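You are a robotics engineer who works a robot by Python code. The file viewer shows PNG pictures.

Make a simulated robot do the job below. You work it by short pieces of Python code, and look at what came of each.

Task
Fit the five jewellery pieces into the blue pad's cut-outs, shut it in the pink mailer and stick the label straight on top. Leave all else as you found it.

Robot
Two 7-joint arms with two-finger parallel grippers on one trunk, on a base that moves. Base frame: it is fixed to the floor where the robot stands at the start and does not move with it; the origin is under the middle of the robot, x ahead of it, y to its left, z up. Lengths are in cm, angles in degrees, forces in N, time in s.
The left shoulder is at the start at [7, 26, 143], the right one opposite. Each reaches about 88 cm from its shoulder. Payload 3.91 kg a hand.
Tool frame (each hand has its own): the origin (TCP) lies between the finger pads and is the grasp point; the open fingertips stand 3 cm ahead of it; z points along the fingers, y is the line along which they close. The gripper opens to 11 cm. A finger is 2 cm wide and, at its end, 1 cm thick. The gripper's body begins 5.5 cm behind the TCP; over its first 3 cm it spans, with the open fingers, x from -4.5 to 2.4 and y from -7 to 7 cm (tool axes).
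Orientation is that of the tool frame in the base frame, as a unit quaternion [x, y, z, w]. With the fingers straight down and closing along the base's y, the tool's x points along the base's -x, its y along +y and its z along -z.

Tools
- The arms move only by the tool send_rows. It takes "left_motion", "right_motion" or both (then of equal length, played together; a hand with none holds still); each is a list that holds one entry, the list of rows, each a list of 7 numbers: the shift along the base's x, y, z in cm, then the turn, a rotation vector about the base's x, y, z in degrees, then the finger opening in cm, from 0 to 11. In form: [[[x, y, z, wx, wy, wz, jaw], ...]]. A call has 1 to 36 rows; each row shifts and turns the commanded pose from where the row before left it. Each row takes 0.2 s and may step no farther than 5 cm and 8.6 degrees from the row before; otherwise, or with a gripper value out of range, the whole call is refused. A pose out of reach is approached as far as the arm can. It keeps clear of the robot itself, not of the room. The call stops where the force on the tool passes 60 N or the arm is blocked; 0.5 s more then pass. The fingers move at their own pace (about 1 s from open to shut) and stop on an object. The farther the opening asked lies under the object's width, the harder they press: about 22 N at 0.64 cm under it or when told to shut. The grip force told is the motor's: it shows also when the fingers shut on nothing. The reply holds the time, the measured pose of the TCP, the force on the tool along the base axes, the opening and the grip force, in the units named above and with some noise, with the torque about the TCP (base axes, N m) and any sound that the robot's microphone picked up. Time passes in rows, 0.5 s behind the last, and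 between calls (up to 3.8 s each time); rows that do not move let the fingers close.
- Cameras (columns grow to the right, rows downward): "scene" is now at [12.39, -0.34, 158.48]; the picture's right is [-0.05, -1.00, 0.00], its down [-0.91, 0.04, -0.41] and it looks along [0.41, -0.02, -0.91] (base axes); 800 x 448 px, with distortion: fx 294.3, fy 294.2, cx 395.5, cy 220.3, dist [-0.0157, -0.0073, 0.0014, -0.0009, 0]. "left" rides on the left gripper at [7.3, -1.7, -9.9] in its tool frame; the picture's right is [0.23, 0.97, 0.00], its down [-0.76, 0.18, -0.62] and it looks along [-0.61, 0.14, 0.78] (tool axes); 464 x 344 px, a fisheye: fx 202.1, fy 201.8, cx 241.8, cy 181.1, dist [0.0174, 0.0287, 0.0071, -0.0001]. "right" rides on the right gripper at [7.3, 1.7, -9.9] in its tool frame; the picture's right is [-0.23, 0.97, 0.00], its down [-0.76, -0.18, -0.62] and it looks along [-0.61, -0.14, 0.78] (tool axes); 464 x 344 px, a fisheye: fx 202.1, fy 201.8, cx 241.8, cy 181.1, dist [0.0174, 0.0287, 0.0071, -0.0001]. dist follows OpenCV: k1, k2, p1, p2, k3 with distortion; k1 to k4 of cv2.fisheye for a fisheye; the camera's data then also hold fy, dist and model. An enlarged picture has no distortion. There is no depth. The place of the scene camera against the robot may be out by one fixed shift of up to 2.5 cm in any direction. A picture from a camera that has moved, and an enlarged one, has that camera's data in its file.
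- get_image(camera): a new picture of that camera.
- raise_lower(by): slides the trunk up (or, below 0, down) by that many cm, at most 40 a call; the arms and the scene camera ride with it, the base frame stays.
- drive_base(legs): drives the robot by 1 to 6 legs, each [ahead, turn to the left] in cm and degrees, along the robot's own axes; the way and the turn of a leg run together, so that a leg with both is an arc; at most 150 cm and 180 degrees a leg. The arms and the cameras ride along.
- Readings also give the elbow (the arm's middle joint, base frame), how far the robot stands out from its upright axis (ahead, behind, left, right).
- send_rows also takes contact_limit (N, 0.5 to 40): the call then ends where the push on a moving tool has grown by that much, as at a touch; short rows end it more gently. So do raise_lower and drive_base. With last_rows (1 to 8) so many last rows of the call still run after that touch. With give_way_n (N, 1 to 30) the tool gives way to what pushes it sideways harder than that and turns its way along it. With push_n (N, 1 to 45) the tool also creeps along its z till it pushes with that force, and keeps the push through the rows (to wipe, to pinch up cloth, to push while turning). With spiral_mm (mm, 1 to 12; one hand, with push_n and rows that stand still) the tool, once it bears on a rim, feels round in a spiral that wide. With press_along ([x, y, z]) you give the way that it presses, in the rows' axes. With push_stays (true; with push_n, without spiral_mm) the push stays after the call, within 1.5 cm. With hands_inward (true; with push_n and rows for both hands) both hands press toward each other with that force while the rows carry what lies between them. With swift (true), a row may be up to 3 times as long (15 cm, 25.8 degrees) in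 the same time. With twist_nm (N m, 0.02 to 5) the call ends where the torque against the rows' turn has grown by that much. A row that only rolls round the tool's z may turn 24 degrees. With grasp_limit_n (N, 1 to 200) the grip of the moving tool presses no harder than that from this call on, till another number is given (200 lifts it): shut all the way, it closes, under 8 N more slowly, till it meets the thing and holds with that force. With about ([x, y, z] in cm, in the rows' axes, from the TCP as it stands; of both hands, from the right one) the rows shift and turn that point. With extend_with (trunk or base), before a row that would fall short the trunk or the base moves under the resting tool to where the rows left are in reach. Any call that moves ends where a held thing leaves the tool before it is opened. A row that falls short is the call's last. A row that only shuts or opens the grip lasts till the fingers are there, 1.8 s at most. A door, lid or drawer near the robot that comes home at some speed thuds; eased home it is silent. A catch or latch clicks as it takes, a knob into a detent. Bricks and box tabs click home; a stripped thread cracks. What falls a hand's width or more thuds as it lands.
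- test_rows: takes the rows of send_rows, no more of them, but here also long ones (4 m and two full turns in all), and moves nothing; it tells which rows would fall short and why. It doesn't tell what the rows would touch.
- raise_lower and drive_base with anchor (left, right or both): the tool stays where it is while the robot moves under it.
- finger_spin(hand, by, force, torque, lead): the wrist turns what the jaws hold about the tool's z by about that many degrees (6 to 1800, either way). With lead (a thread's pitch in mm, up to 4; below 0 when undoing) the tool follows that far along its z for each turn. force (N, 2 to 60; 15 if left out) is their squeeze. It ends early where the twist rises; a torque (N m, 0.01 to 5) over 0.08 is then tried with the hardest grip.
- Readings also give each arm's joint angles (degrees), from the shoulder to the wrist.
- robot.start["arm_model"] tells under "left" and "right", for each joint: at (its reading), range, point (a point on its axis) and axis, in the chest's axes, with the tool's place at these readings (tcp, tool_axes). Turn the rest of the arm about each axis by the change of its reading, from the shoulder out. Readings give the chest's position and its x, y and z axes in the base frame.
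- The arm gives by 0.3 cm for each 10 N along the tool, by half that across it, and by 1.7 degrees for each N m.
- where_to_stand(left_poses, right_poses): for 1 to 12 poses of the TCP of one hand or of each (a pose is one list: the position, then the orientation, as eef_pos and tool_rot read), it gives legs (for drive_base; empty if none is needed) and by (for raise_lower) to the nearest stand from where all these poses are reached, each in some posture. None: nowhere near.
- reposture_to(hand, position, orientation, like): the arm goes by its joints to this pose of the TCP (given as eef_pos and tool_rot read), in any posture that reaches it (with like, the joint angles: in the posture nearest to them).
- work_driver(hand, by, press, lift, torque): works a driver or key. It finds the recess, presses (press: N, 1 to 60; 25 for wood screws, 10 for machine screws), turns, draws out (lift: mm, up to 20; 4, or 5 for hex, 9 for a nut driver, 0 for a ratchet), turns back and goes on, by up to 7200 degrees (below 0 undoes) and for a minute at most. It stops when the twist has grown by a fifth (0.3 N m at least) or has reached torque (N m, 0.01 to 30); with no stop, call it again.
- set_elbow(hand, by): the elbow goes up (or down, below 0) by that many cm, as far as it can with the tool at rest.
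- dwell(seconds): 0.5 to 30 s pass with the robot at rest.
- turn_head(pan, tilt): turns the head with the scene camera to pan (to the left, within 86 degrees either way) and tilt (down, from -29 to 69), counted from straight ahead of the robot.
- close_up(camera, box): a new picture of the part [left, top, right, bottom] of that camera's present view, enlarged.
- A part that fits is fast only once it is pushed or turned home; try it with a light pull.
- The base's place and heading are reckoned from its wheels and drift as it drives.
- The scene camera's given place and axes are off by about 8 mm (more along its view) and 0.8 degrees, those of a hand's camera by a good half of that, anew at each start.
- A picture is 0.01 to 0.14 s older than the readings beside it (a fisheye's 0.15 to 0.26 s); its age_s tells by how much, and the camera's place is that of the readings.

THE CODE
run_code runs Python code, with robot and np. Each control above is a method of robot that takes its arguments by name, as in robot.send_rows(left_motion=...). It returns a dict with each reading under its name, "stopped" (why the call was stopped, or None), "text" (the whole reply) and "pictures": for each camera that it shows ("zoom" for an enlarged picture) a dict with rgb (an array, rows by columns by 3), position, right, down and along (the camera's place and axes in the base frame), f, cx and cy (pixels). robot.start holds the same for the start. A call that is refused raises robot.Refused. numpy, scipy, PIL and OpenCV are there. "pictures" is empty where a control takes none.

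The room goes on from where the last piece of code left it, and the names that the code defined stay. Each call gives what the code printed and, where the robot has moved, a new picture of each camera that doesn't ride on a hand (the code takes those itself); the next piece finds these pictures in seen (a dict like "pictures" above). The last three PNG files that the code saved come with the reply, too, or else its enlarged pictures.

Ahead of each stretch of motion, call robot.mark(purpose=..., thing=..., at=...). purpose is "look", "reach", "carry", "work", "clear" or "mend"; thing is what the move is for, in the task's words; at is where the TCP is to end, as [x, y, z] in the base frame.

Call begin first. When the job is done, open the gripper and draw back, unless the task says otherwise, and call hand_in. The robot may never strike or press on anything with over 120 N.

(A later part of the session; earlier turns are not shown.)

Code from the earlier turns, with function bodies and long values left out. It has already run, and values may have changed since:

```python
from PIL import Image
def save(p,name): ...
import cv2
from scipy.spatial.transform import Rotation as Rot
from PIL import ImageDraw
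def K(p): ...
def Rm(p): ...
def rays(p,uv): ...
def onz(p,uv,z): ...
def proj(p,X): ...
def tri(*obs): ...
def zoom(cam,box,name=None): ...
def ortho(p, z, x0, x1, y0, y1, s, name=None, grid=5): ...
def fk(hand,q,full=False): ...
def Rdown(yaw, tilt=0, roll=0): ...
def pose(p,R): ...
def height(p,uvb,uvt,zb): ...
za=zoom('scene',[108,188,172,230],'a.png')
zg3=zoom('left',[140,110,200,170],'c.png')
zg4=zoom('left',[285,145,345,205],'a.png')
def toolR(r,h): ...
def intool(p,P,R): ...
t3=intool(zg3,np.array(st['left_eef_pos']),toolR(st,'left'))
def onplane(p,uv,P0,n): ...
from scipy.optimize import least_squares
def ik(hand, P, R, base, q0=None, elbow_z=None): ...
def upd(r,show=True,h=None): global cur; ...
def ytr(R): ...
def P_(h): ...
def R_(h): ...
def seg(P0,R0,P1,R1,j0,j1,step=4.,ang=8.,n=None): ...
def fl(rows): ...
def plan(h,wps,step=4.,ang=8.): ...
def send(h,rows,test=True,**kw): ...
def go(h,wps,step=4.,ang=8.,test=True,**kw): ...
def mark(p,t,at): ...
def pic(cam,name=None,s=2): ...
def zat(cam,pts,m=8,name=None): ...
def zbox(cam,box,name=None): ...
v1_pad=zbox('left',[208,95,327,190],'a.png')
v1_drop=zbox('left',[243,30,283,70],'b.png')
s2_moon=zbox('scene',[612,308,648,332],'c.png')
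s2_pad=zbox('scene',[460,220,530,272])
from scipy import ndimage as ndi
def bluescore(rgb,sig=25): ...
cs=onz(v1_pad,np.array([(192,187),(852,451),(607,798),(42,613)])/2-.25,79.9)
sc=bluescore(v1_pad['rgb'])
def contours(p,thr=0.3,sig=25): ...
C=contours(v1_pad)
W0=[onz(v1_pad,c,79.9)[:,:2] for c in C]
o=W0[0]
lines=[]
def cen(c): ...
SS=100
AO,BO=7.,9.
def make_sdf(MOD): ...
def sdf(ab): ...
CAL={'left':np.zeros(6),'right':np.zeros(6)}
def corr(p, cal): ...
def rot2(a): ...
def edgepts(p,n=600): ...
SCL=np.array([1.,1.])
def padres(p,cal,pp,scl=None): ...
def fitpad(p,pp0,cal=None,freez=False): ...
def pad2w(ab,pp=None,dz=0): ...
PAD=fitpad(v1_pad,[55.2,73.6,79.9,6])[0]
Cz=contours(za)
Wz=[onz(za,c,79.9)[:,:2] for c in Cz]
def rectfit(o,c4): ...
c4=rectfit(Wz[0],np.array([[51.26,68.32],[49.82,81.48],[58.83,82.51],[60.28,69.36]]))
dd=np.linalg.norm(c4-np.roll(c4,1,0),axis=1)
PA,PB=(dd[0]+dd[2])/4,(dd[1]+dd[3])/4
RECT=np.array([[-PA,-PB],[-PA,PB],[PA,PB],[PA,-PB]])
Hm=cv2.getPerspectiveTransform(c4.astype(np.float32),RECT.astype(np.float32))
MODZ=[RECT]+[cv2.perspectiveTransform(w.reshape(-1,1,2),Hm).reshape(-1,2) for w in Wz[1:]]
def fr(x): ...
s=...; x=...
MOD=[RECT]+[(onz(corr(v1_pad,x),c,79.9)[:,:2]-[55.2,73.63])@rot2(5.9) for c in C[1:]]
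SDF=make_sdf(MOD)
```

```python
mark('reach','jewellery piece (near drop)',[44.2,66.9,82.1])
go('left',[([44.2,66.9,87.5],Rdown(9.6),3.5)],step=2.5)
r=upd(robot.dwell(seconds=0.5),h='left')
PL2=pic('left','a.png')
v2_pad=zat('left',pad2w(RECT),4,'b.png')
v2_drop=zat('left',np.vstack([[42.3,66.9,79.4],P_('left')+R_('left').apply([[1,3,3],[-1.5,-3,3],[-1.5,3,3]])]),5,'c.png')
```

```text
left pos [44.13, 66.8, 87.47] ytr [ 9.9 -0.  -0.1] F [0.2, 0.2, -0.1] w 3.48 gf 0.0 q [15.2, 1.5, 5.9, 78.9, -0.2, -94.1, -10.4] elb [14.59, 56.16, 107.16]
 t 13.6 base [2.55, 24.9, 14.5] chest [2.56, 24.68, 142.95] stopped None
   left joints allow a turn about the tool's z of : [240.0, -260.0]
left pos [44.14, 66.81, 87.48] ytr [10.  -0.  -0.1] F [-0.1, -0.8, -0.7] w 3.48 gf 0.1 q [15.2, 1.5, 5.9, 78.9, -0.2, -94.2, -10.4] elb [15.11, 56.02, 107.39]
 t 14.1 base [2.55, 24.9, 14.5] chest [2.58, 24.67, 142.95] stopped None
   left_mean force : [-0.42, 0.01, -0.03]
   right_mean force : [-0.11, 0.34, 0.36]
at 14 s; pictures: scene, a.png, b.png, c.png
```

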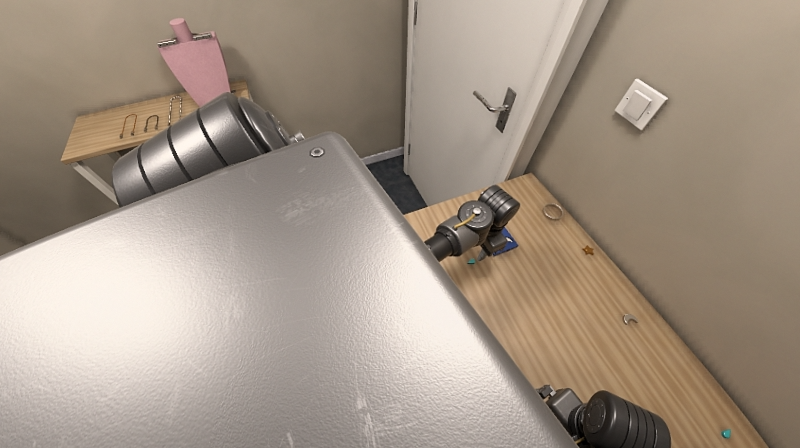

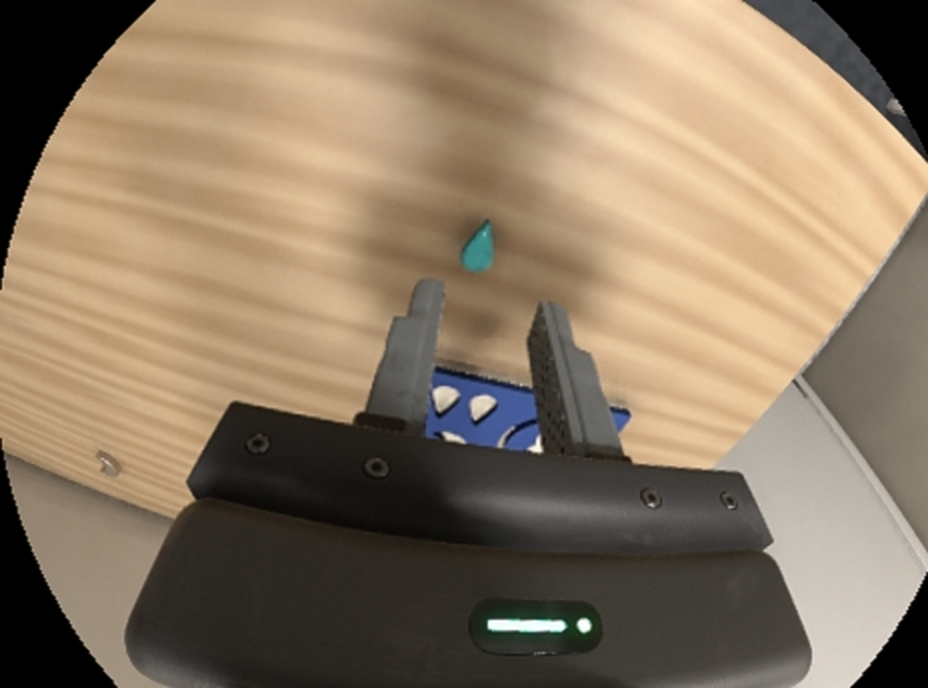

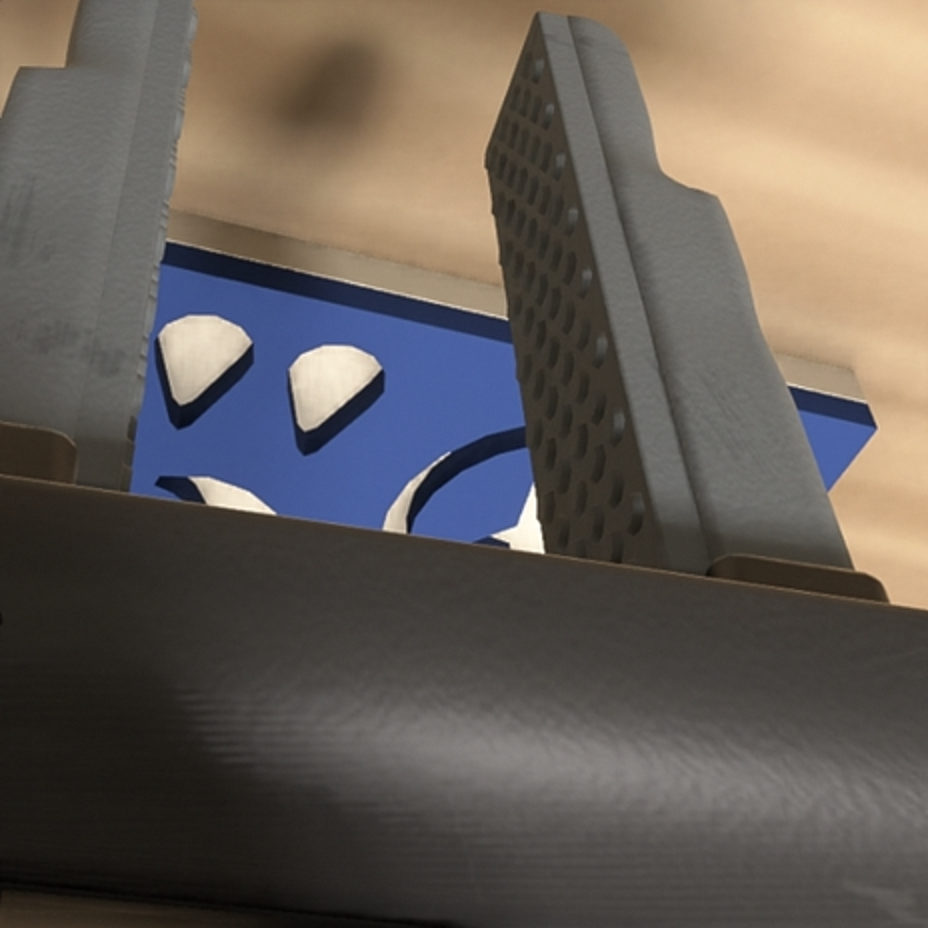

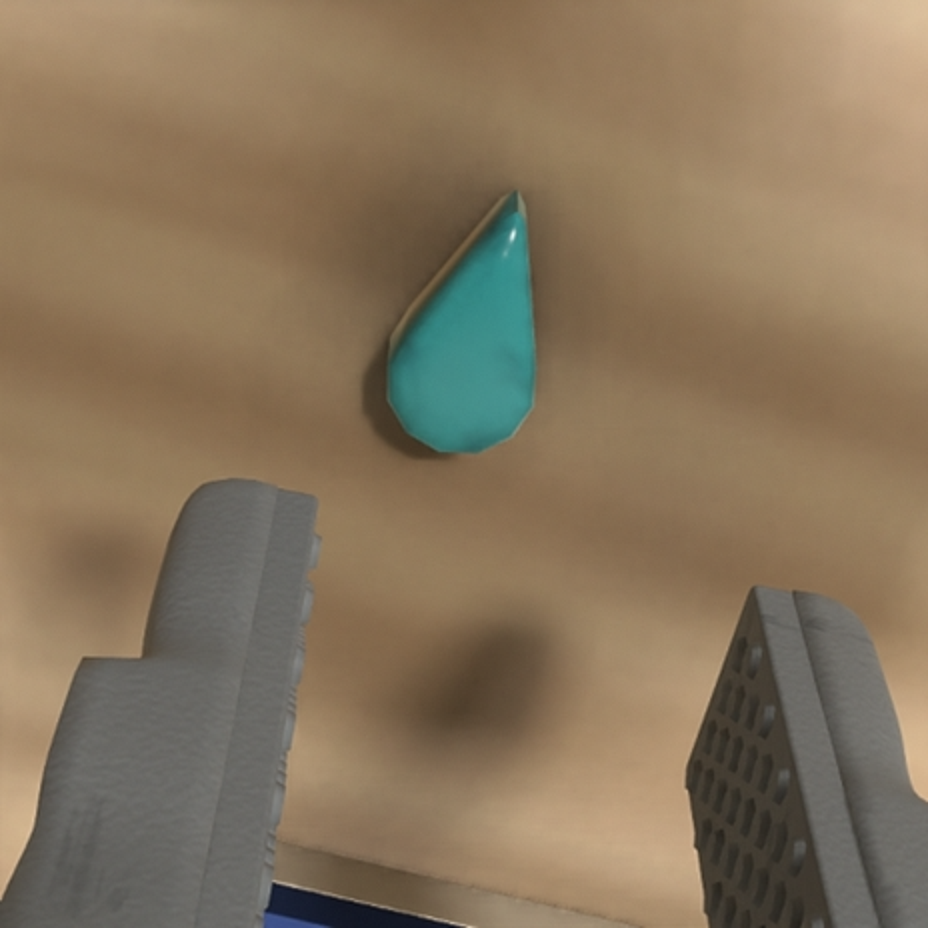

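```python
def T_(p): return intool(p,p['P'],p['R'])
def h2(uv): return (np.asarray(uv,float)+.5)/2-.5
for p in (v1_pad,v2_drop): t=T_(p);print(t['position'].round(3).tolist(),t['along'].round(4).tolist(),t['right'].round(4).tolist())
print(t3['position'].round(3).tolist(),t3['along'].round(4).tolist(),t3['right'].round(4).tolist())
MNT=dict(position=np.array([7.2,-1.72,-9.85]),right=t3['right'],down=t3['down'],along=t3['along'])
def M_(p,dy=0):
    q=dict(p);q.update(MNT);q['position']=MNT['position']+[0,dy,0];return q
print('+y front',tri((M_(zg4,-10.97/2),(211,133)),(M_(v2_drop,-3.48/2),h2((754,587)))))
print('+y back',tri((M_(zg4,-10.97/2),(141,260)),(M_(v2_drop,-3.48/2),h2((686,772)))))
print('-y front',tri((M_(zg3,10.97/2),(270,195)),(M_(v2_drop,3.48/2),h2((317,495)))))
print('drop tip',tri((v1_drop,h2((562,246))),(v2_drop,h2((516,189)))),'end',tri((v1_drop,h2((441,705))),(v2_drop,h2((479,454)))))
def jr(x): return np.r_[padres(v1_pad,CAL['left'],x[:4],np.array([x[4],x[4]])),padres(v2_pad,CAL['left'],x[:4],np.array([x[4],x[4]]))]
x=np.array([55.1,73.57,80.05,5.88,1])
for fs in (.2,.05,.02): s=least_squares(jr,x,loss='cauchy',f_scale=fs,diff_step=1e-4);x=s.x
print(x.round(3).tolist(),np.median(abs(s.fun)))
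print(fitpad(v2_pad,x[:4],freez=True))
```

```text
[7.206, -1.693, -9.844] [-0.6057, 0.1408, 0.7832] [0.2264, 0.974, -0.0002]
[7.145, -1.493, -9.806] [-0.6069, 0.1412, 0.782] [0.2244, 0.9745, -0.0017]
[7.16, -1.74, -9.854] [-0.6073, 0.14, 0.7821] [0.2279, 0.9737, 0.0024]
+y front (array([0.34, 0.33, 3.35]), [0.01677232476505078, 0.016772324765051756])
+y back (array([-1.57,  0.33,  3.34]), [0.021869073034758574, 0.02186907303475869])
-y front (array([0.29, 0.16, 3.35]), [0.026103635743596216, 0.02610363574359715])
drop tip (array([42.54, 66.58, 79.78]), [0.023302567626808636, 0.023302567626769438]) end (array([44.96, 67.17, 80.29]), [0.026102354344357235, 0.02610235434437483])
[54.674, 73.198, 81.035, 5.824, 0.961] 0.021244177000066623
(array([55.38, 73.63, 80.35,  6.  ]), np.float64(0.016026893485208457), np.float64(0.6555740432612313))
at 14 s; pictures: none, as the robot has not moved
```

```python
Mm=np.array([MNT['right'],MNT['down'],MNT['along']])
CAL['left']=np.r_[Mm@np.array([0.62,-0.24,-0.35]),0,0,0];print(CAL)
SCL=np.array([.965,.965]);ZT=80.0
def C_(p,h='left'): return corr(p,CAL[h])
def tealcont(p):
    f=p['rgb'].astype(np.float32);s=(f[...,1]-f[...,0])/(f[...,1]+f[...,0]+20)
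    up=cv2.resize(s,None,fx=4,fy=4,interpolation=cv2.INTER_LINEAR)
    m=ndi.binary_fill_holes(ndi.binary_closing(up>.1,iterations=4))
    Cc,_=cv2.findContours(m.astype(np.uint8),cv2.RETR_EXTERNAL,cv2.CHAIN_APPROX_NONE)
    c=max(Cc,key=cv2.contourArea);return (c[:,0,:]+.5)/4-.5
def shape(c):
    M=cv2.moments(((c-c[0])*100).astype(np.float32));ce=np.array([M['m10'],M['m01']])/M['m00']/100+c[0]
    a=.5*np.degrees(np.arctan2(2*M['mu11'],M['mu20']-M['mu02']));l=(c-ce)@rot2(a)
    if l[:,0].max()<-l[:,0].min(): a+=180;l=-l
    return ce,a,l
for p in (v1_drop,v2_drop):
    ce,a,l=shape(onz(C_(p),tealcont(p),ZT+.85)[:,:2]);print(ce,a,l.min(0),l.max(0))
```

```text
{'left': array([-0.09, -0.3 , -0.68,  0.  ,  0.  ,  0.  ]), 'right': array([0., 0., 0., 0., 0., 0.])}
[43.51 66.27] 185.02984275104112 [-1.04 -0.74] [1.45 0.74]
[43.36 66.33] 186.00354658461148 [-1.07 -0.73] [1.54 0.73]
at 14 s; pictures: none, as the robot has not moved
```

```python
rows=plan('left',[([43.62,66.35,84.0],Rdown(5.5),3.0,1.2),([43.62,66.35,82.4],None,None,.1)])
r=send('left',rows,contact_limit=3)
print(r['text'])
v3=zat('left',np.vstack([[41.8,66.3,80],P_('left')+R_('left').apply([[1,2.6,3],[-2,-2.6,3],[-2,2.6,3]])]),5,'a.png')
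s3=zat('scene',[[43.6,66.4,81]],14,'b.png')
```

```text
left pos [43.79, 66.45, 82.96] ytr [5.4 0.  0.3] F [0.0, -0.9, 0.6] w 2.97 gf 0.2 q [14.7, 1.8, 5.0, 71.3, -2.0, -86.1, -12.4] elb [15.05, 56.29, 107.28]
 t 18.7 base [2.55, 24.9, 14.5] chest [2.61, 24.77, 143.01] stopped stopped in row 16 (left hand): the force on the tool changed by as much as was asked; the commanded pose now lies on the row's line, as far along as the tool got
   left joints allow a turn about the tool's z of : [310.0, -180.0]
   stopped in row 16 (left hand) : the force on the tool changed by as much as was asked; the commanded pose now lies on the row's line, as far along as the tool got
time: 18.7
left_eef_pos: [43.79, 66.45, 82.96]
left_tool_rot: [-0.047, 0.999, 0.003, 0.0]
left_wrist_force: [0.0, -0.9, 0.6]
left_torque: [-0.02, -0.01, 0.03]
left_gripper_width: 2.97
left_finger_force: 0.2
left_joint angles: [14.7, 1.8, 5.0, 71.3, -2.0, -86.1, -12.4]
left_elbow: [15.05, 56.29, 107.28]
right_eef_pos: [38.45, 25.05, 94.43]
right_tool_rot: [-0.125, 0.992, 0.0, 0.0]
right_wrist_force: [-0.3, -0.3, 0.5]
right_torque: [0.01, 0.01, 0.01]
right_gripper_width: 11.0
right_finger_force: 0.0
right_joint angles: [-0.2, 0.6, -32.7, 111.6, 1.1, -111.2, 31.7]
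right_elbow: [17.86, 3.09, 105.05]
left joints allow a turn about the tool's z of: [310.0, -180.0]
trunk travel left (down, up): [-94.0, 0.0]
robot x, y, heading: [2.55, 24.9, 14.5]
stands out: [54.9, 28.4, 36.1, 32.8]
chest position: [2.61, 24.77, 143.01]
chest axes: [[0.9687, 0.2484, -0.0001], [-0.2484, 0.9687, 0.0], [0.0, 0.0, 1.0]]
head pan, tilt: [59.9, 55.0]
stopped in row 16 (left hand): the force on the tool changed by as much as was asked; the commanded pose now lies on the row's line, as far along as the tool got
at 19 s; pictures: scene, a.png, b.png
```

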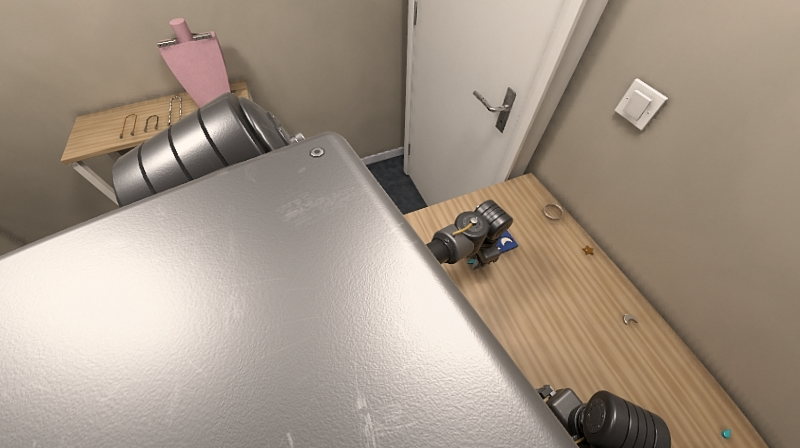

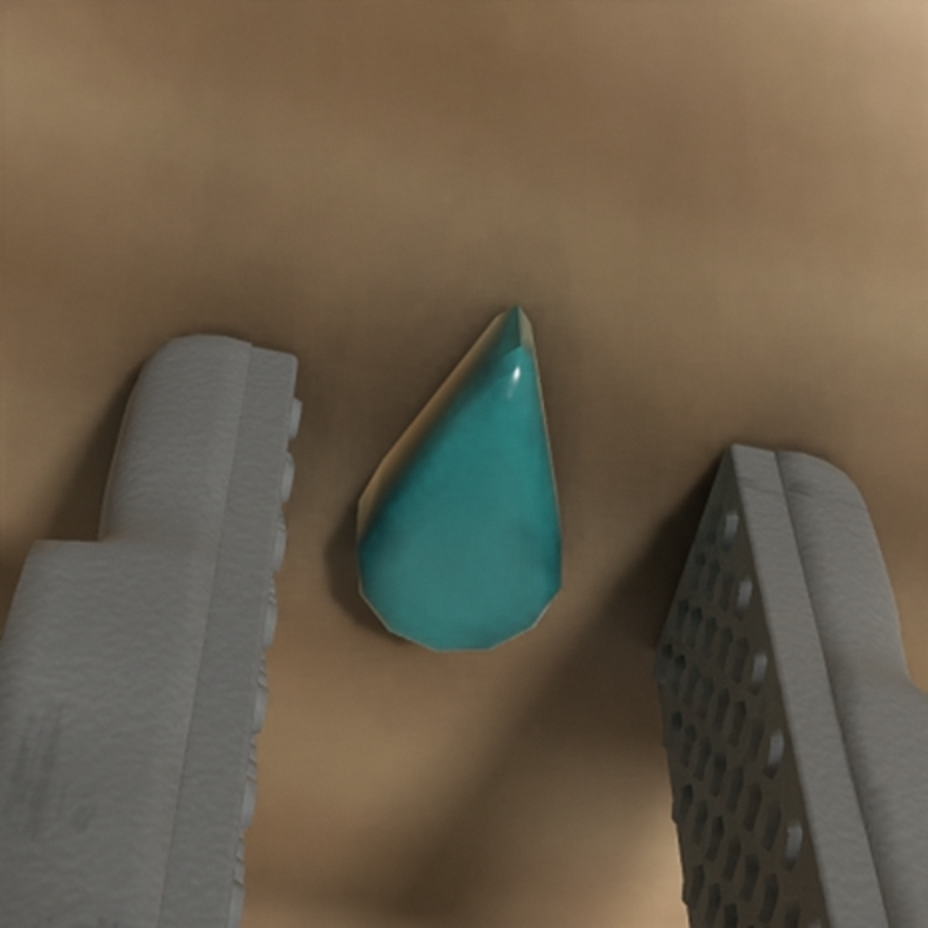

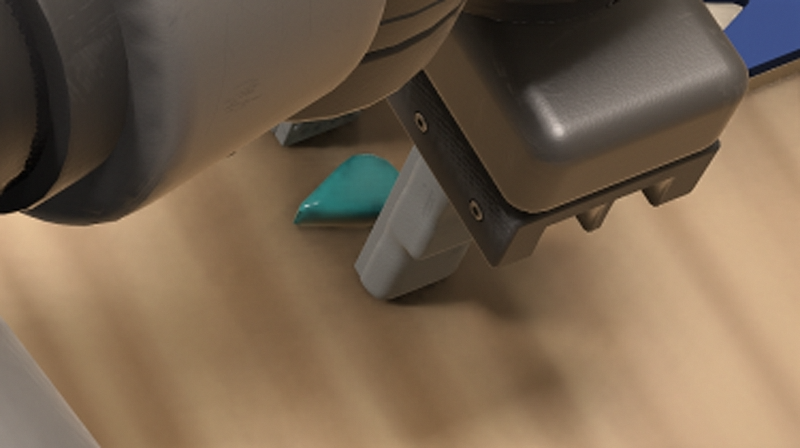

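```python
print(height(C_(v3),h2((517,305)),h2((520,348)),80.0))
print(height(s3,(294,223),(299,208),80.0))
ts=[T_(p) for p in (v1_pad,v2_drop,v3)]+[t3]
for t in ts: print(t['position'].round(3).tolist(),t['along'].round(4).tolist(),t['right'].round(4).tolist())
Mm=Rot.from_matrix([Rm(t) for t in ts]).mean().as_matrix();MNT=dict(position=np.array([7.25,-1.7,-9.86]),right=Mm[0],down=Mm[1],along=Mm[2])
def camtool(p):
    R=Rot.from_matrix(Rm(p).T@Mm);return np.asarray(p['position'])-R.apply(MNT['position']),R
for p in (zg3,v1_pad,v2_drop,v3):
    P,R=camtool(p);print(P,ytr(R))
print('bottom tip',onz(C_(v3),h2((517,305)),80),onz(C_(v2_drop),h2((516,189)),80))
for zz in (.6,.8,1.):
  for p in (v1_drop,v2_drop,v3):
    ce,a,l=shape(onz(C_(p),tealcont(p),ZT+zz)[:,:2]);print(zz,ce,a,l.min(0),l.max(0),ce+rot2(a)@[l[:,0].min(),0])
print('pad',height(C_(v2_pad),h2((853,370)),h2((877,429)),80.0),height(C_(v2_pad),h2((853,370)),h2((867,403)),80.0))
v3b=zat('left',[[42,66.2,80],[44.6,66.4,81]],3,'a.png')
```

```text
(array([42.1 , 66.13, 80.  ]), np.float64(0.63), np.float64(0.31239774817590626))
(array([41.59, 67.58, 80.  ]), np.float64(0.71), np.float64(1.233067883103852))
[7.206, -1.693, -9.844] [-0.6057, 0.1408, 0.7832] [0.2264, 0.974, -0.0002]
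[7.145, -1.493, -9.806] [-0.6069, 0.1412, 0.782] [0.2244, 0.9745, -0.0017]
[7.29, -1.754, -9.943] [-0.6074, 0.1404, 0.7818] [0.2256, 0.9742, 0.0003]
[7.16, -1.74, -9.854] [-0.6073, 0.14, 0.7821] [0.2279, 0.9737, 0.0024]
[57.72 29.47 94.94] [ 0.1  0.1 -0. ]
[51.08 67.59 94.93] [14.4  0.  -0. ]
[44.21 67.04 87.43] [ 9.9 -0.  -0. ]
[43.76 66.39 83.05] [5.4 0.1 0.3]
bottom tip [[42.1  66.13 80.  ]] [[42.02 66.23 80.  ]]
0.6 [43.51 66.29] 185.0298429750348 [-1.05 -0.75] [1.47 0.75] [44.55 66.39]
0.6 [43.46 66.37] 186.00354620238787 [-1.08 -0.74] [1.57 0.74] [44.54 66.48]
0.6 [43.52 66.26] 186.88719951189745 [-1.11 -0.74] [1.68 0.74] [44.62 66.39]
0.8 [43.51 66.27] 185.02984298054346 [-1.04 -0.74] [1.45 0.74] [44.55 66.36]
0.8 [43.38 66.33] 186.00354649411702 [-1.07 -0.73] [1.55 0.73] [44.45 66.45]
0.8 [43.4  66.22] 186.8871996248556 [-1.09 -0.73] [1.66 0.73] [44.48 66.35]
1.0 [43.51 66.25] 185.02984300562807 [-1.03 -0.73] [1.44 0.74] [44.54 66.34]
1.0 [43.3 66.3] 186.0035462912107 [-1.06 -0.72] [1.53 0.72] [44.36 66.42]
1.0 [43.28 66.18] 186.88719968348838 [-1.07 -0.72] [1.63 0.72] [44.35 66.31]
pad (array([49.09, 78.77, 80.  ]), np.float64(1.4000000000000001), np.float64(0.15126821876499982)) (array([49.09, 78.77, 80.  ]), np.float64(0.8), np.float64(0.19348286771807643))
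at 19 s; pictures: a.png
```

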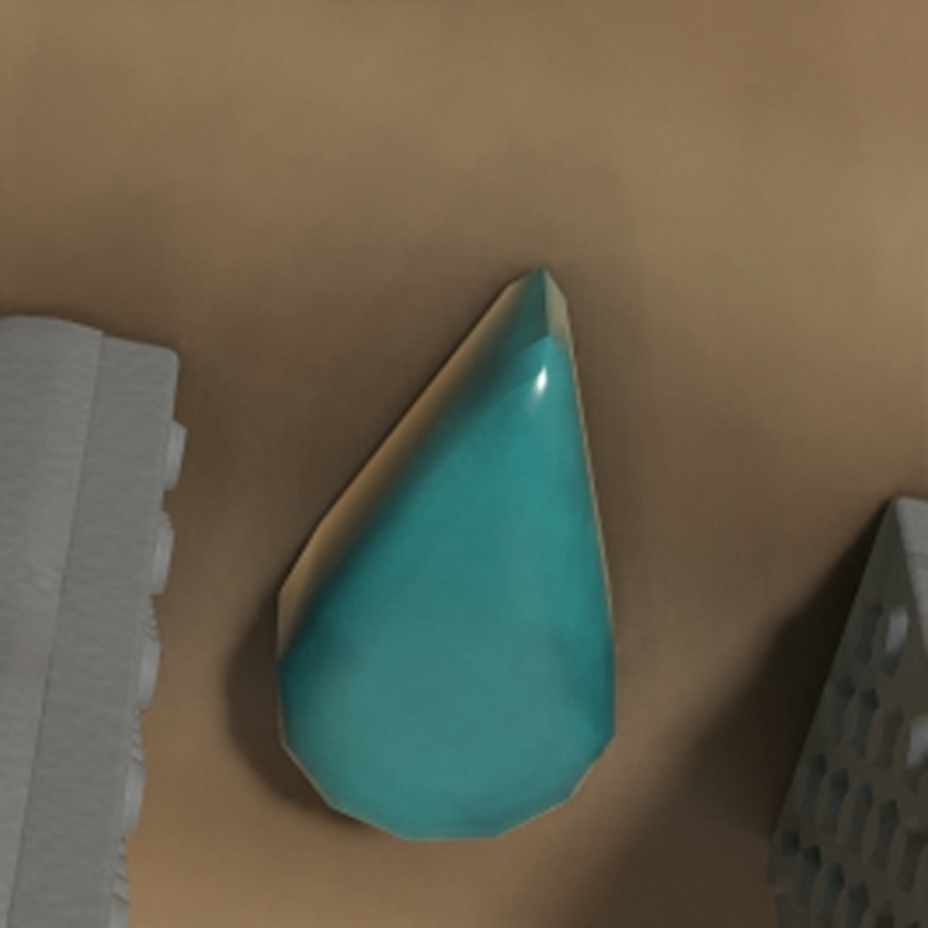

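```python
r=send('left',[[0,-.05,.3,0,0,0,2.0],[0,0,0,0,0,0,0]],test=False,grasp_limit_n=12)
def inhand(name,ex=2.2,ey=1.6): return zat('left',P_('left')+R_('left').apply([[ex-.5,ey,3.2],[-ex-.5,-ey,3.2],[-ex-.5,ey,3.2],[ex-.5,-ey,3.2]]),2,name)
v4=inhand('a.png')
```

```text
left pos [43.72, 66.35, 83.38] ytr [ 5.4 -0.1  0.3] F [-0.3, 0.5, 0.3] w 1.39 gf 11.3 q [14.7, 1.7, 4.9, 71.9, -2.0, -86.7, -12.3] elb [14.76, 56.33, 107.35]
 t 19.8 base [2.55, 24.9, 14.5] chest [2.61, 24.77, 143.01] stopped None
   left joints allow a turn about the tool's z of : [310.0, -190.0]
at 20 s; pictures: scene, a.png
```

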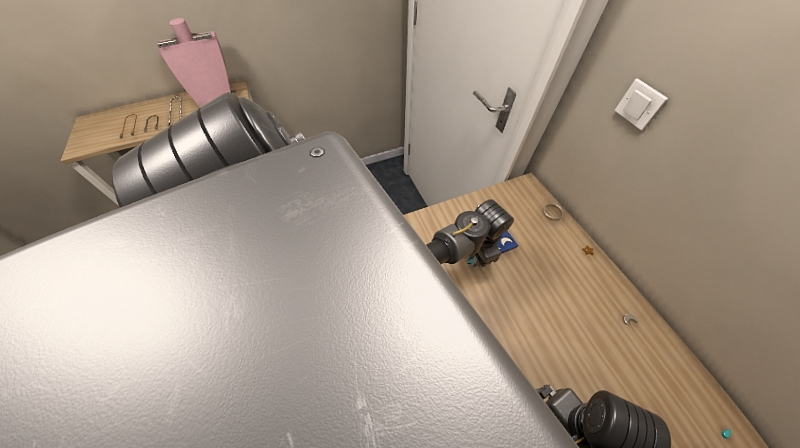

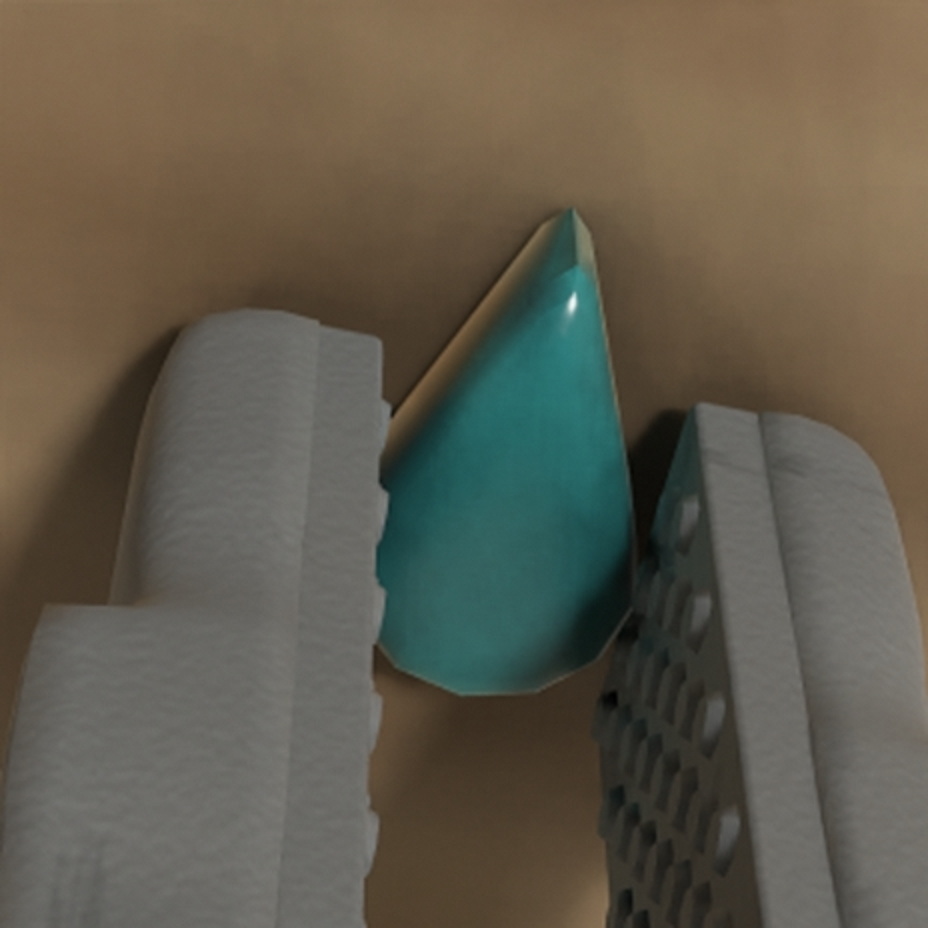

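```python
def pose_of(p):
    P,R=camtool(p);return (P+p['P'])/2,Rot.concatenate([R,p['R']]).mean()
PAD=fitpad(v1_pad,[54.1,72.9,81.4,5.85])[0];print(PAD,fitpad(v1_pad,PAD,freez=True),fitpad(v2_pad,PAD,freez=True))
D1,D2=cen(MOD[5]),cen(MOD[6])
tg=pad2w(D2+[-.3,0])[0];print(tg)
mark('carry','jewellery piece (near drop)',tg+[0,0,3.1])
print(robot.test_rows(left_motion=fl(plan('left',[(P_('left')+[0,0,2.5],),([50,68.5,89],Rdown(96)),(tg+[0,0,5],Rdown(186))])))['text'])
go('left',[(P_('left')+[0,0,2.5],None,None,1.3),([50,68.5,89],Rdown(96))])
v5_pad=zat('left',pad2w(RECT),4,'a.png')
v5=inhand('b.png')
```

```text
[54.12 72.81 81.4   5.82] (array([54.19, 72.85, 81.27,  5.88]), np.float64(0.008157289044696142), np.float64(0.9217970049916805)) (array([54.18, 72.95, 81.3 ,  6.  ]), np.float64(0.016027385832058656), np.float64(0.6555740432612313))
[51.64 69.94 81.4 ]
every row is in reach
left pos [49.94, 68.68, 89.0] ytr [95.8 -0.1 -0.1] F [0.2, 0.5, 0.2] w 1.39 gf 11.7 q [28.1, -0.2, -0.1, 61.8, 39.4, -90.0, 42.2] elb [23.05, 56.84, 111.05]
 t 23.1 base [2.55, 24.9, 14.5] chest [2.63, 24.77, 143.01] stopped None
   left joints allow a turn about the tool's z of : [360.0, -240.0]
at 23 s; pictures: scene, a.png, b.png
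```

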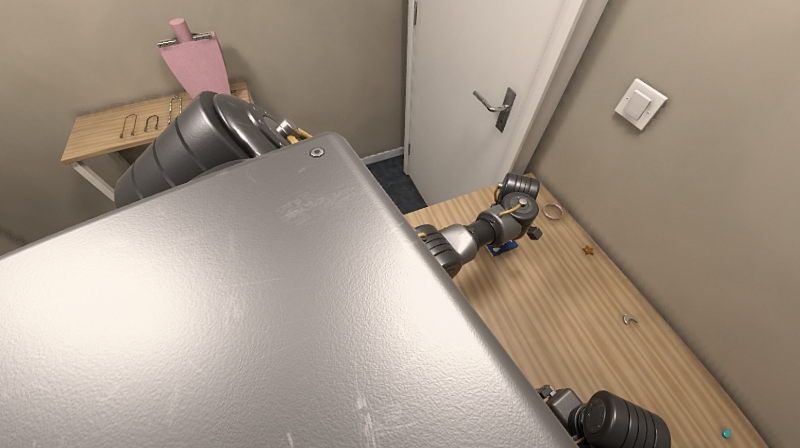

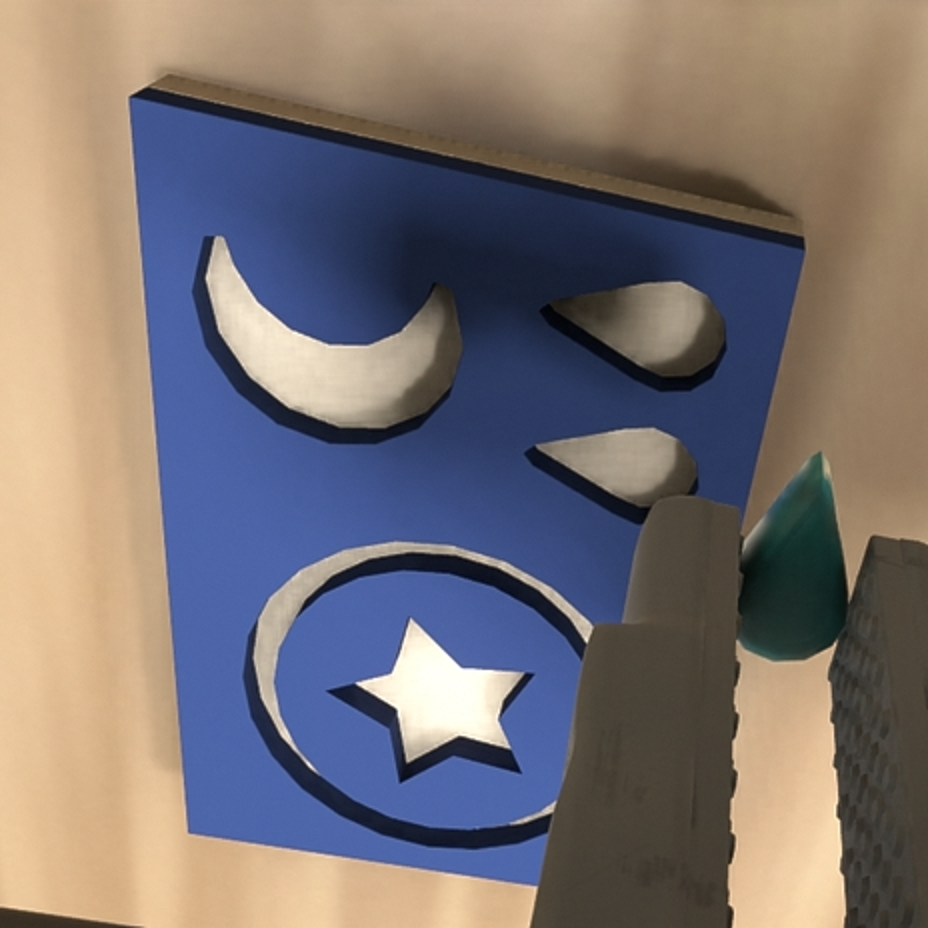

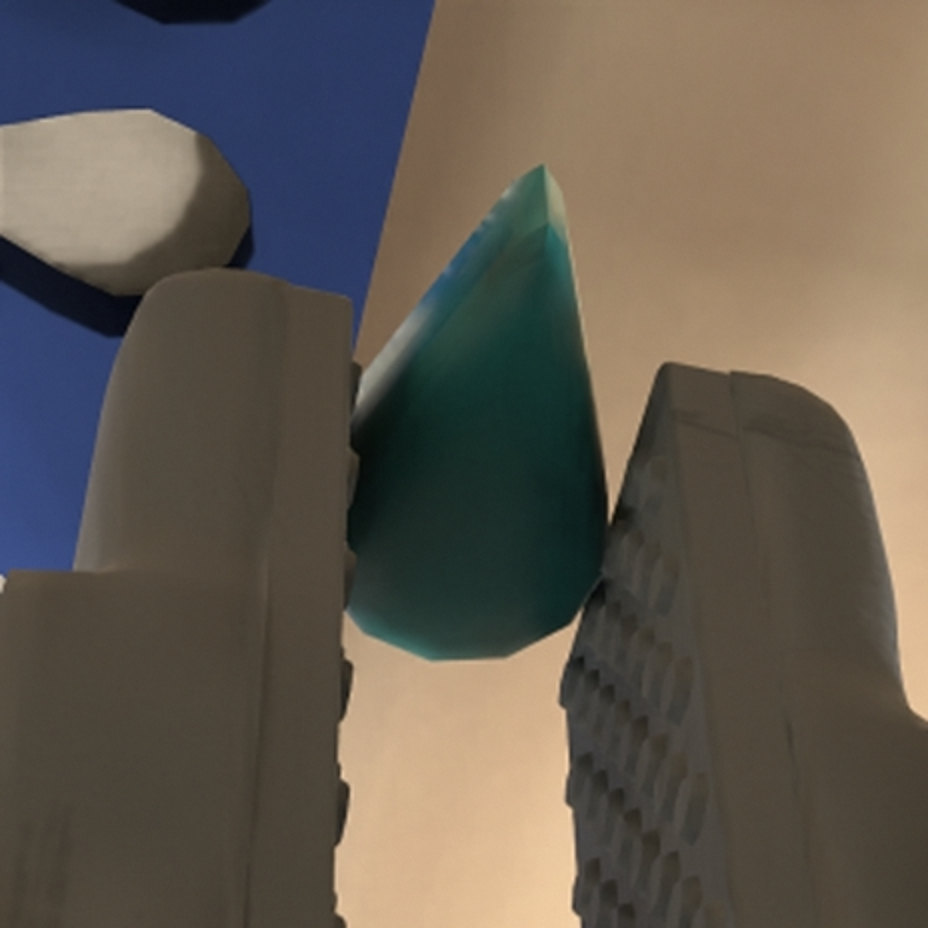

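```python
f5=fitpad(v5_pad,PAD,freez=True);print(f5)
PAD=(f5[0]+np.array([54.19,72.9,81.3,5.9]))/2
tg=pad2w(D2+[-.3,0])[0];print(tg)
go('left',[([tg[0],tg[1],85.9],Rdown(185.9))])
v6_pad=zat('left',pad2w(RECT),4,'a.png')
v6=inhand('b.png',2.8,2.2)
print(fitpad(v6_pad,PAD,freez=True))
```

```text
(array([54.36, 72.84, 81.42,  6.41]), np.float64(0.009304631893256112), np.float64(0.9317803660565723))
[51.82 69.99 81.36]
left pos [51.93, 69.84, 85.78] ytr [-174.     0.2    0.1] F [0.1, -1.3, 0.2] w 1.39 gf 11.2 q [44.0, -6.9, 27.9, 33.7, 55.8, -60.8, 102.9] elb [30.83, 55.51, 117.71]
 t 26.1 base [2.55, 24.9, 14.5] chest [2.61, 24.78, 143.01] stopped None
   left joints allow a turn about the tool's z of : [360.0, -150.0]
(array([54.45, 72.72, 81.48,  5.92]), np.float64(0.01115481764732911), np.float64(0.831946755407654))
at 26 s; pictures: scene, a.png, b.png
```

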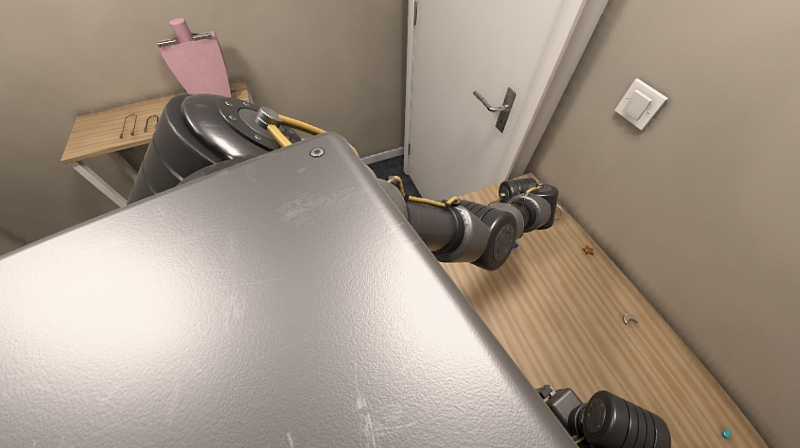

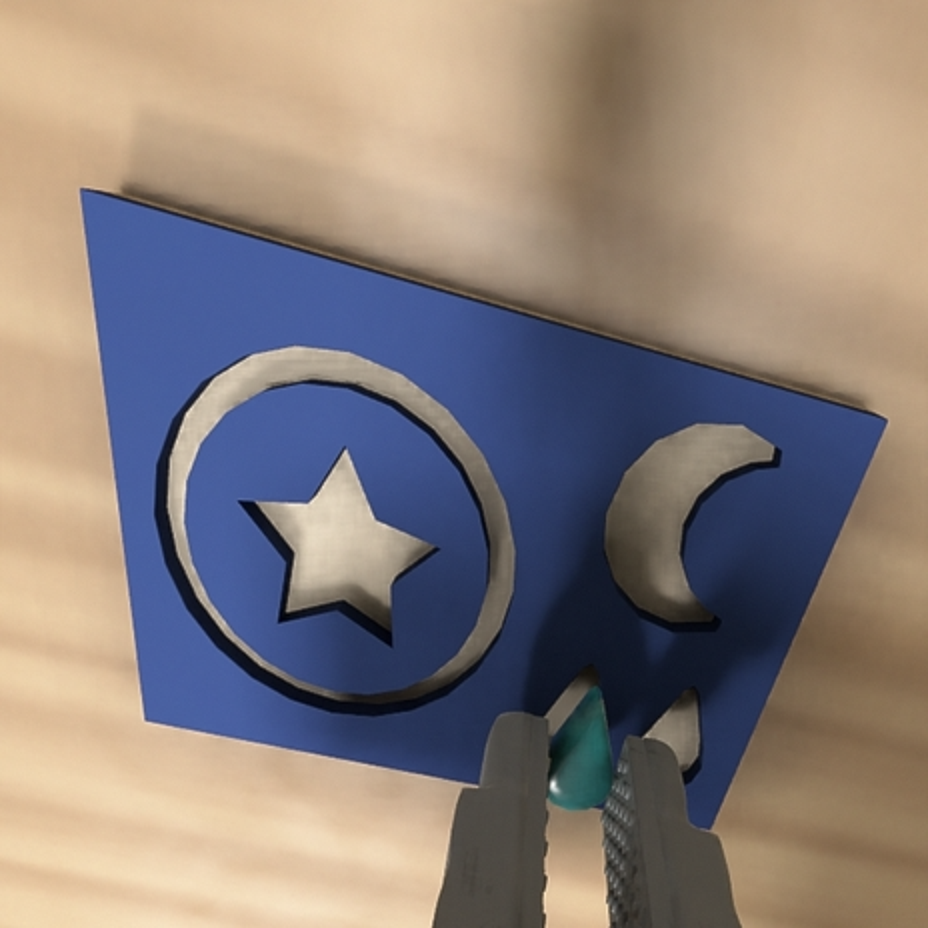

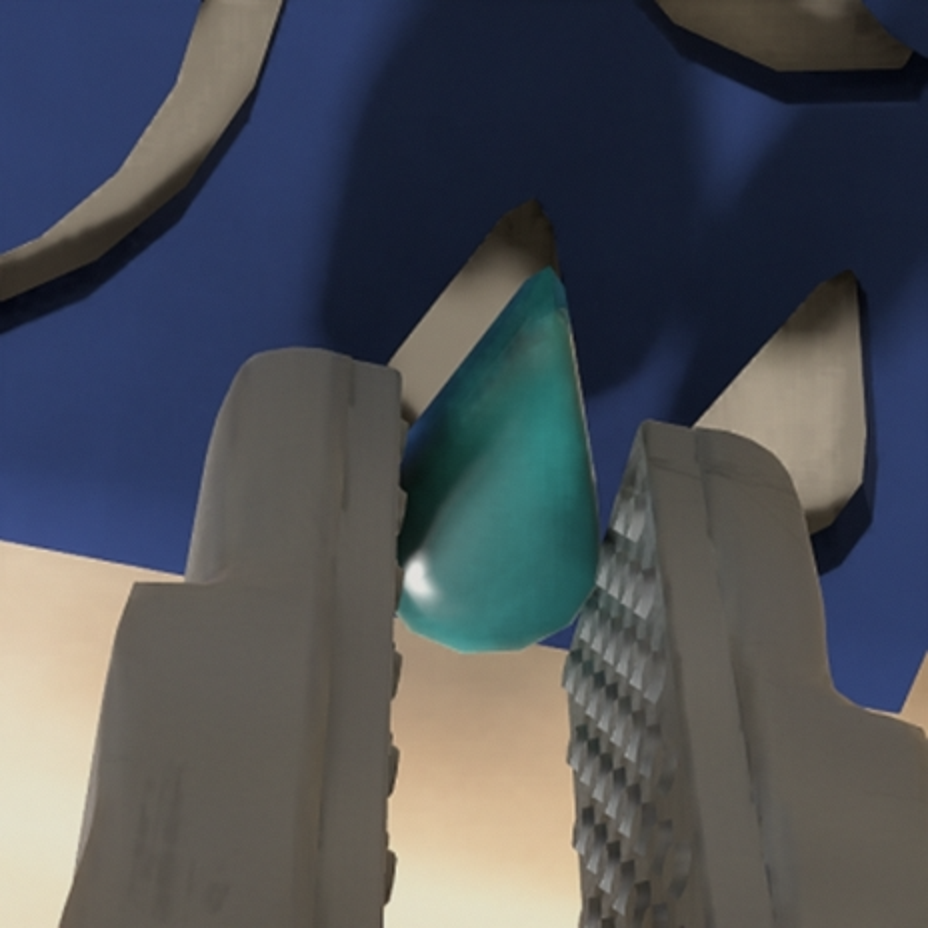

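```python
def avgcam(p):
    P,R=pose_of(p);q=dict(p);q['position']=P+R.apply(MNT['position']);q['right'],q['down'],q['along']=R.apply(Mm);return q
FING=[(zg4,(211,133),[.955,10.97/2+.06,3]),(zg4,(141,260),[-.955,10.97/2+.06,3]),(zg3,(270,195),[.955,-10.97/2-.06,3]),(v2_drop,h2((754,587)),[.955,1.8,3]),(v2_drop,h2((686,772)),[-.955,1.8,3]),(v2_drop,h2((317,495)),[.955,-1.8,3])]
def bundle(views,wf=1.):
    for p in views: edgepts(p)
    V=[avgcam(p) for p in views];n=len(V)
    def f(x):
        out=[]
        for i,p in enumerate(V):
            d=x[12+6*i:18+6*i];e=padres(corr(p,d),x[:6],x[6:10],x[10:12])/.015
            out+=[np.sign(e)*np.sqrt(np.log1p(e*e))*.35,d[:3]/.06,d[3:]/.1]
        for p,uv,X in FING:
            q=corr(M_(p),x[:6]);dr=rays(q,uv)[0];out.append(wf*np.cross(dr,X-q['position'])/.1)
        out+=[x[:3]/.5,x[3:6]/.4,[(x[8]-81.42)/.05,(x[10]-x[11])/.003]]
        return np.concatenate(out)
    x=np.r_[CAL['left'],PAD,SCL,np.zeros(6*n)]
    for i,p in enumerate(V):
        pp=fitpad(p,PAD,freez=True)[0];x[12+6*i:15+6*i]=Rm(p)@(PAD[:3]-pp[:3])
    def jac(x):
        f0=f(x);return np.array([(f(x+np.eye(len(x))[k]*(1e-4 if k in(10,11) else 2e-3))-f0)/(1e-4 if k in(10,11) else 2e-3) for k in range(len(x))]).T
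    s=least_squares(f,x,jac=jac,x_scale='jac',max_nfev=60);return s.x,s.cost
for wf in (0,1):
    x,c=bundle([v1_pad,v2_pad,v5_pad,v6_pad],wf);print(wf,c,'cal',x[:6],'in tool',x[:3]@Mm,'pad',x[6:10],'scl',x[10:12].round(4).tolist());print(x[12:].reshape(-1,6))
    print([ (onplane(corr(M_(p),x[:6]),uv,[0,0,3],[0,0,1])[0]-X).round(2).tolist() for p,uv,X in FING])
```

```text
0 196.00221085953237 cal [-0.1  -0.13 -0.85  0.09 -0.22  0.45] in tool [ 0.59 -0.24 -0.59] pad [54.34 72.9  81.46  5.52] scl [0.9725, 0.971]
[[-0.01  0.11 -0.04 -0.03  0.09 -0.09]
 [ 0.09  0.06  0.02 -0.03  0.04  0.01]
 [ 0.04 -0.04  0.01  0.03 -0.15  0.27]
 [-0.12 -0.06 -0.02  0.15 -0.01 -0.14]]
[[-0.12, 0.17, 0.0], [-0.16, 0.15, 0.0], [-0.09, -0.08, 0.0], [-0.12, 0.1, 0.0], [-0.16, 0.08, -0.0], [-0.07, -0.01, 0.0]]
1 198.13110061526947 cal [-0.11 -0.18 -0.77  0.13 -0.21  0.39] in tool [ 0.57 -0.24 -0.49] pad [54.33 72.89 81.43  5.58] scl [0.9695, 0.9679]
[[ 0.    0.13 -0.03 -0.05  0.11 -0.09]
 [ 0.09  0.1   0.02 -0.07  0.04  0.02]
 [ 0.04 -0.02  0.01  0.01 -0.14  0.26]
 [-0.12 -0.03 -0.03  0.12 -0.   -0.14]]
[[-0.07, 0.11, 0.0], [-0.09, 0.08, 0.0], [-0.05, -0.06, 0.0], [-0.07, 0.07, 0.0], [-0.1, 0.05, -0.0], [-0.03, -0.02, 0.0]]
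at 26 s; pictures: none, as the robot has not moved
```

```python
CAL['left']=x[:6].copy();PAD=x[6:10].copy();SCL=x[10:12].copy()
ce,a,l=shape(onz(C_(v1_drop),tealcont(v1_drop),80.62)[:,:2])
hull=cv2.approxPolyDP(cv2.convexHull((l*1000).astype(np.int32)),12,True)[:,0,:]/1000;print(hull.tolist())
DROP=hull
def tc(p,h='left'): return corr(M_(p),CAL[h])   # camera in the tool frame
def wc(p): return C_(avgcam(p))                  # camera in the world
def fitdrop(p,zb,x0):
    # zb: world z of the drop's bottom
    q=wc(p);c=tealcont(p)[::5]
    def f(x):
        w=DROP@rot2(x[2]).T+x[:2]
        uv=proj(q,np.vstack([np.c_[w,np.full(len(w),zb)],np.c_[w,np.full(len(w),zb+.62)]]))
        H=cv2.convexHull(uv.astype(np.float32))
        return [cv2.pointPolygonTest(H,(float(u),float(v)),True) for u,v in c]
    x=np.array(x0,float)
    for fs in (10,3,1): s=least_squares(lambda d:f(x+d-1),np.ones(3),loss='cauchy',f_scale=fs,diff_step=3e-3);x=x+s.x-1
    return x,np.median(abs(s.fun))
def overlay(p,polys,name,q=None):
    q=wc(p) if q is None else q;s=2 if p['rgb'].shape[1]<500 else 1
    I=Image.fromarray(p['rgb']).resize((p['rgb'].shape[1]*s,p['rgb'].shape[0]*s),Image.BICUBIC);D=ImageDraw.Draw(I)
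    for X,col in polys:
        uv=(proj(q,X)+.5)*s-.5;D.line([tuple(u) for u in uv]+[tuple(uv[0])],fill=col,width=1)
    I.save(name)
def poly(M,x,z): w=M@rot2(x[2]).T+x[:2];return np.c_[w,np.full(len(w),z)]
def padnow(p): edgepts(p);return fitpad(avgcam(p),PAD,freez=True)
print(pose_of(v3)[0],pose_of(v4)[0],pose_of(v6)[0])
P6,R6=pose_of(v6);zb=P6[2]-3.32
xd,e=fitdrop(v6,zb,[P6[0]+.2,P6[1],6]);pp=padnow(v6_pad);print(xd,e,pp)
pp=pp[0];print('target',pad2w(D2,pp),'gap',zb-pp[2])
overlay(v6,[(poly(DROP,xd,zb),'yellow'),(poly(DROP,xd,zb+.62),'yellow'),(pad2w(MOD[6],pp),'red'),(poly(DROP,xd,pp[2]),'lime')],'a.png')
```

```text
[[1.472, -0.003], [1.418, 0.07], [1.33, 0.135], [0.119, 0.632], [-0.311, 0.751], [-0.681, 0.657], [-0.957, 0.37], [-1.056, -0.012], [-0.965, -0.357], [-0.911, -0.429], [-0.679, -0.645], [-0.291, -0.75], [0.125, -0.634], [1.29, -0.151], [1.379, -0.103]]
[43.78 66.42 83.  ] [43.75 66.36 83.33] [52.05 69.83 85.89]
[54.05 69.64 21.85] 87.63903744138881 (array([54.3 , 72.74, 81.44,  5.41]), np.float64(0.008840512047007282), np.float64(0.8236272878535774))
target [[52.08 69.91 81.44]] gap 1.1357467816597477
at 26 s; pictures: a.png
```

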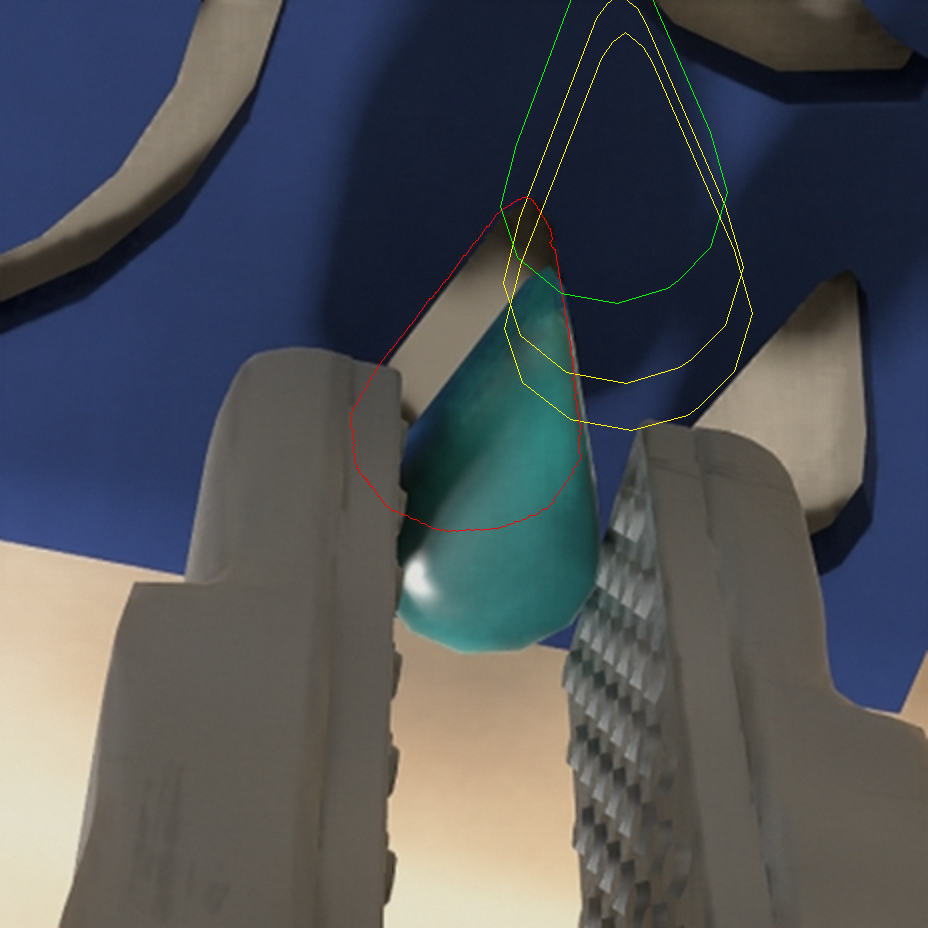

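```python
def tealcont(p):
    f=p['rgb'].astype(np.float32);s=np.minimum((f[...,1]-f[...,0])/(f[...,1]+f[...,0]+20),.1+(f[...,1]-.85*f[...,2])/(f[...,1]+20))
    up=cv2.resize(s,None,fx=4,fy=4,interpolation=cv2.INTER_LINEAR)
    m=ndi.binary_opening(ndi.binary_fill_holes(ndi.binary_closing(up>.1,iterations=4)),iterations=6)
    Cc,_=cv2.findContours(m.astype(np.uint8),cv2.RETR_EXTERNAL,cv2.CHAIN_APPROX_NONE)
    c=max(Cc,key=cv2.contourArea);return (c[:,0,:]+.5)/4-.5
xd,e=fitdrop(v6,zb,[P6[0]+.2,P6[1],6]);print(xd,e,'target',pad2w(D2,pp),pp)
overlay(v6,[(poly(DROP,xd,zb),'yellow'),(poly(DROP,xd,zb+.62),'yellow'),(pad2w(MOD[6],pp),'red'),(poly(DROP,xd,pp[2]),'lime')],'a.png')
def clearance(M,c,ang=0):
    w=M@rot2(ang).T;w=np.vstack([np.linspace(w[i-1],w[i],10) for i in range(len(w))]);return sdf(w/SCL+c).min()
print([round(clearance(DROP,D2+[d,0]),2) for d in (-.1,-.05,0,.05,.1)],[round(clearance(DROP,D2+[0,d]),2) for d in (-.1,-.05,0,.05,.1)])
```

```text
[52.19 69.82  6.62] 1.1613000695620248 target [[52.08 69.91 81.44]] [54.3  72.74 81.44  5.41]
[np.float64(-0.05), np.float64(0.01), np.float64(0.03), np.float64(-0.01), np.float64(-0.06)] [np.float64(-0.05), np.float64(-0.01), np.float64(0.03), np.float64(0.01), np.float64(-0.04)]
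at 26 s; pictures: a.png
```

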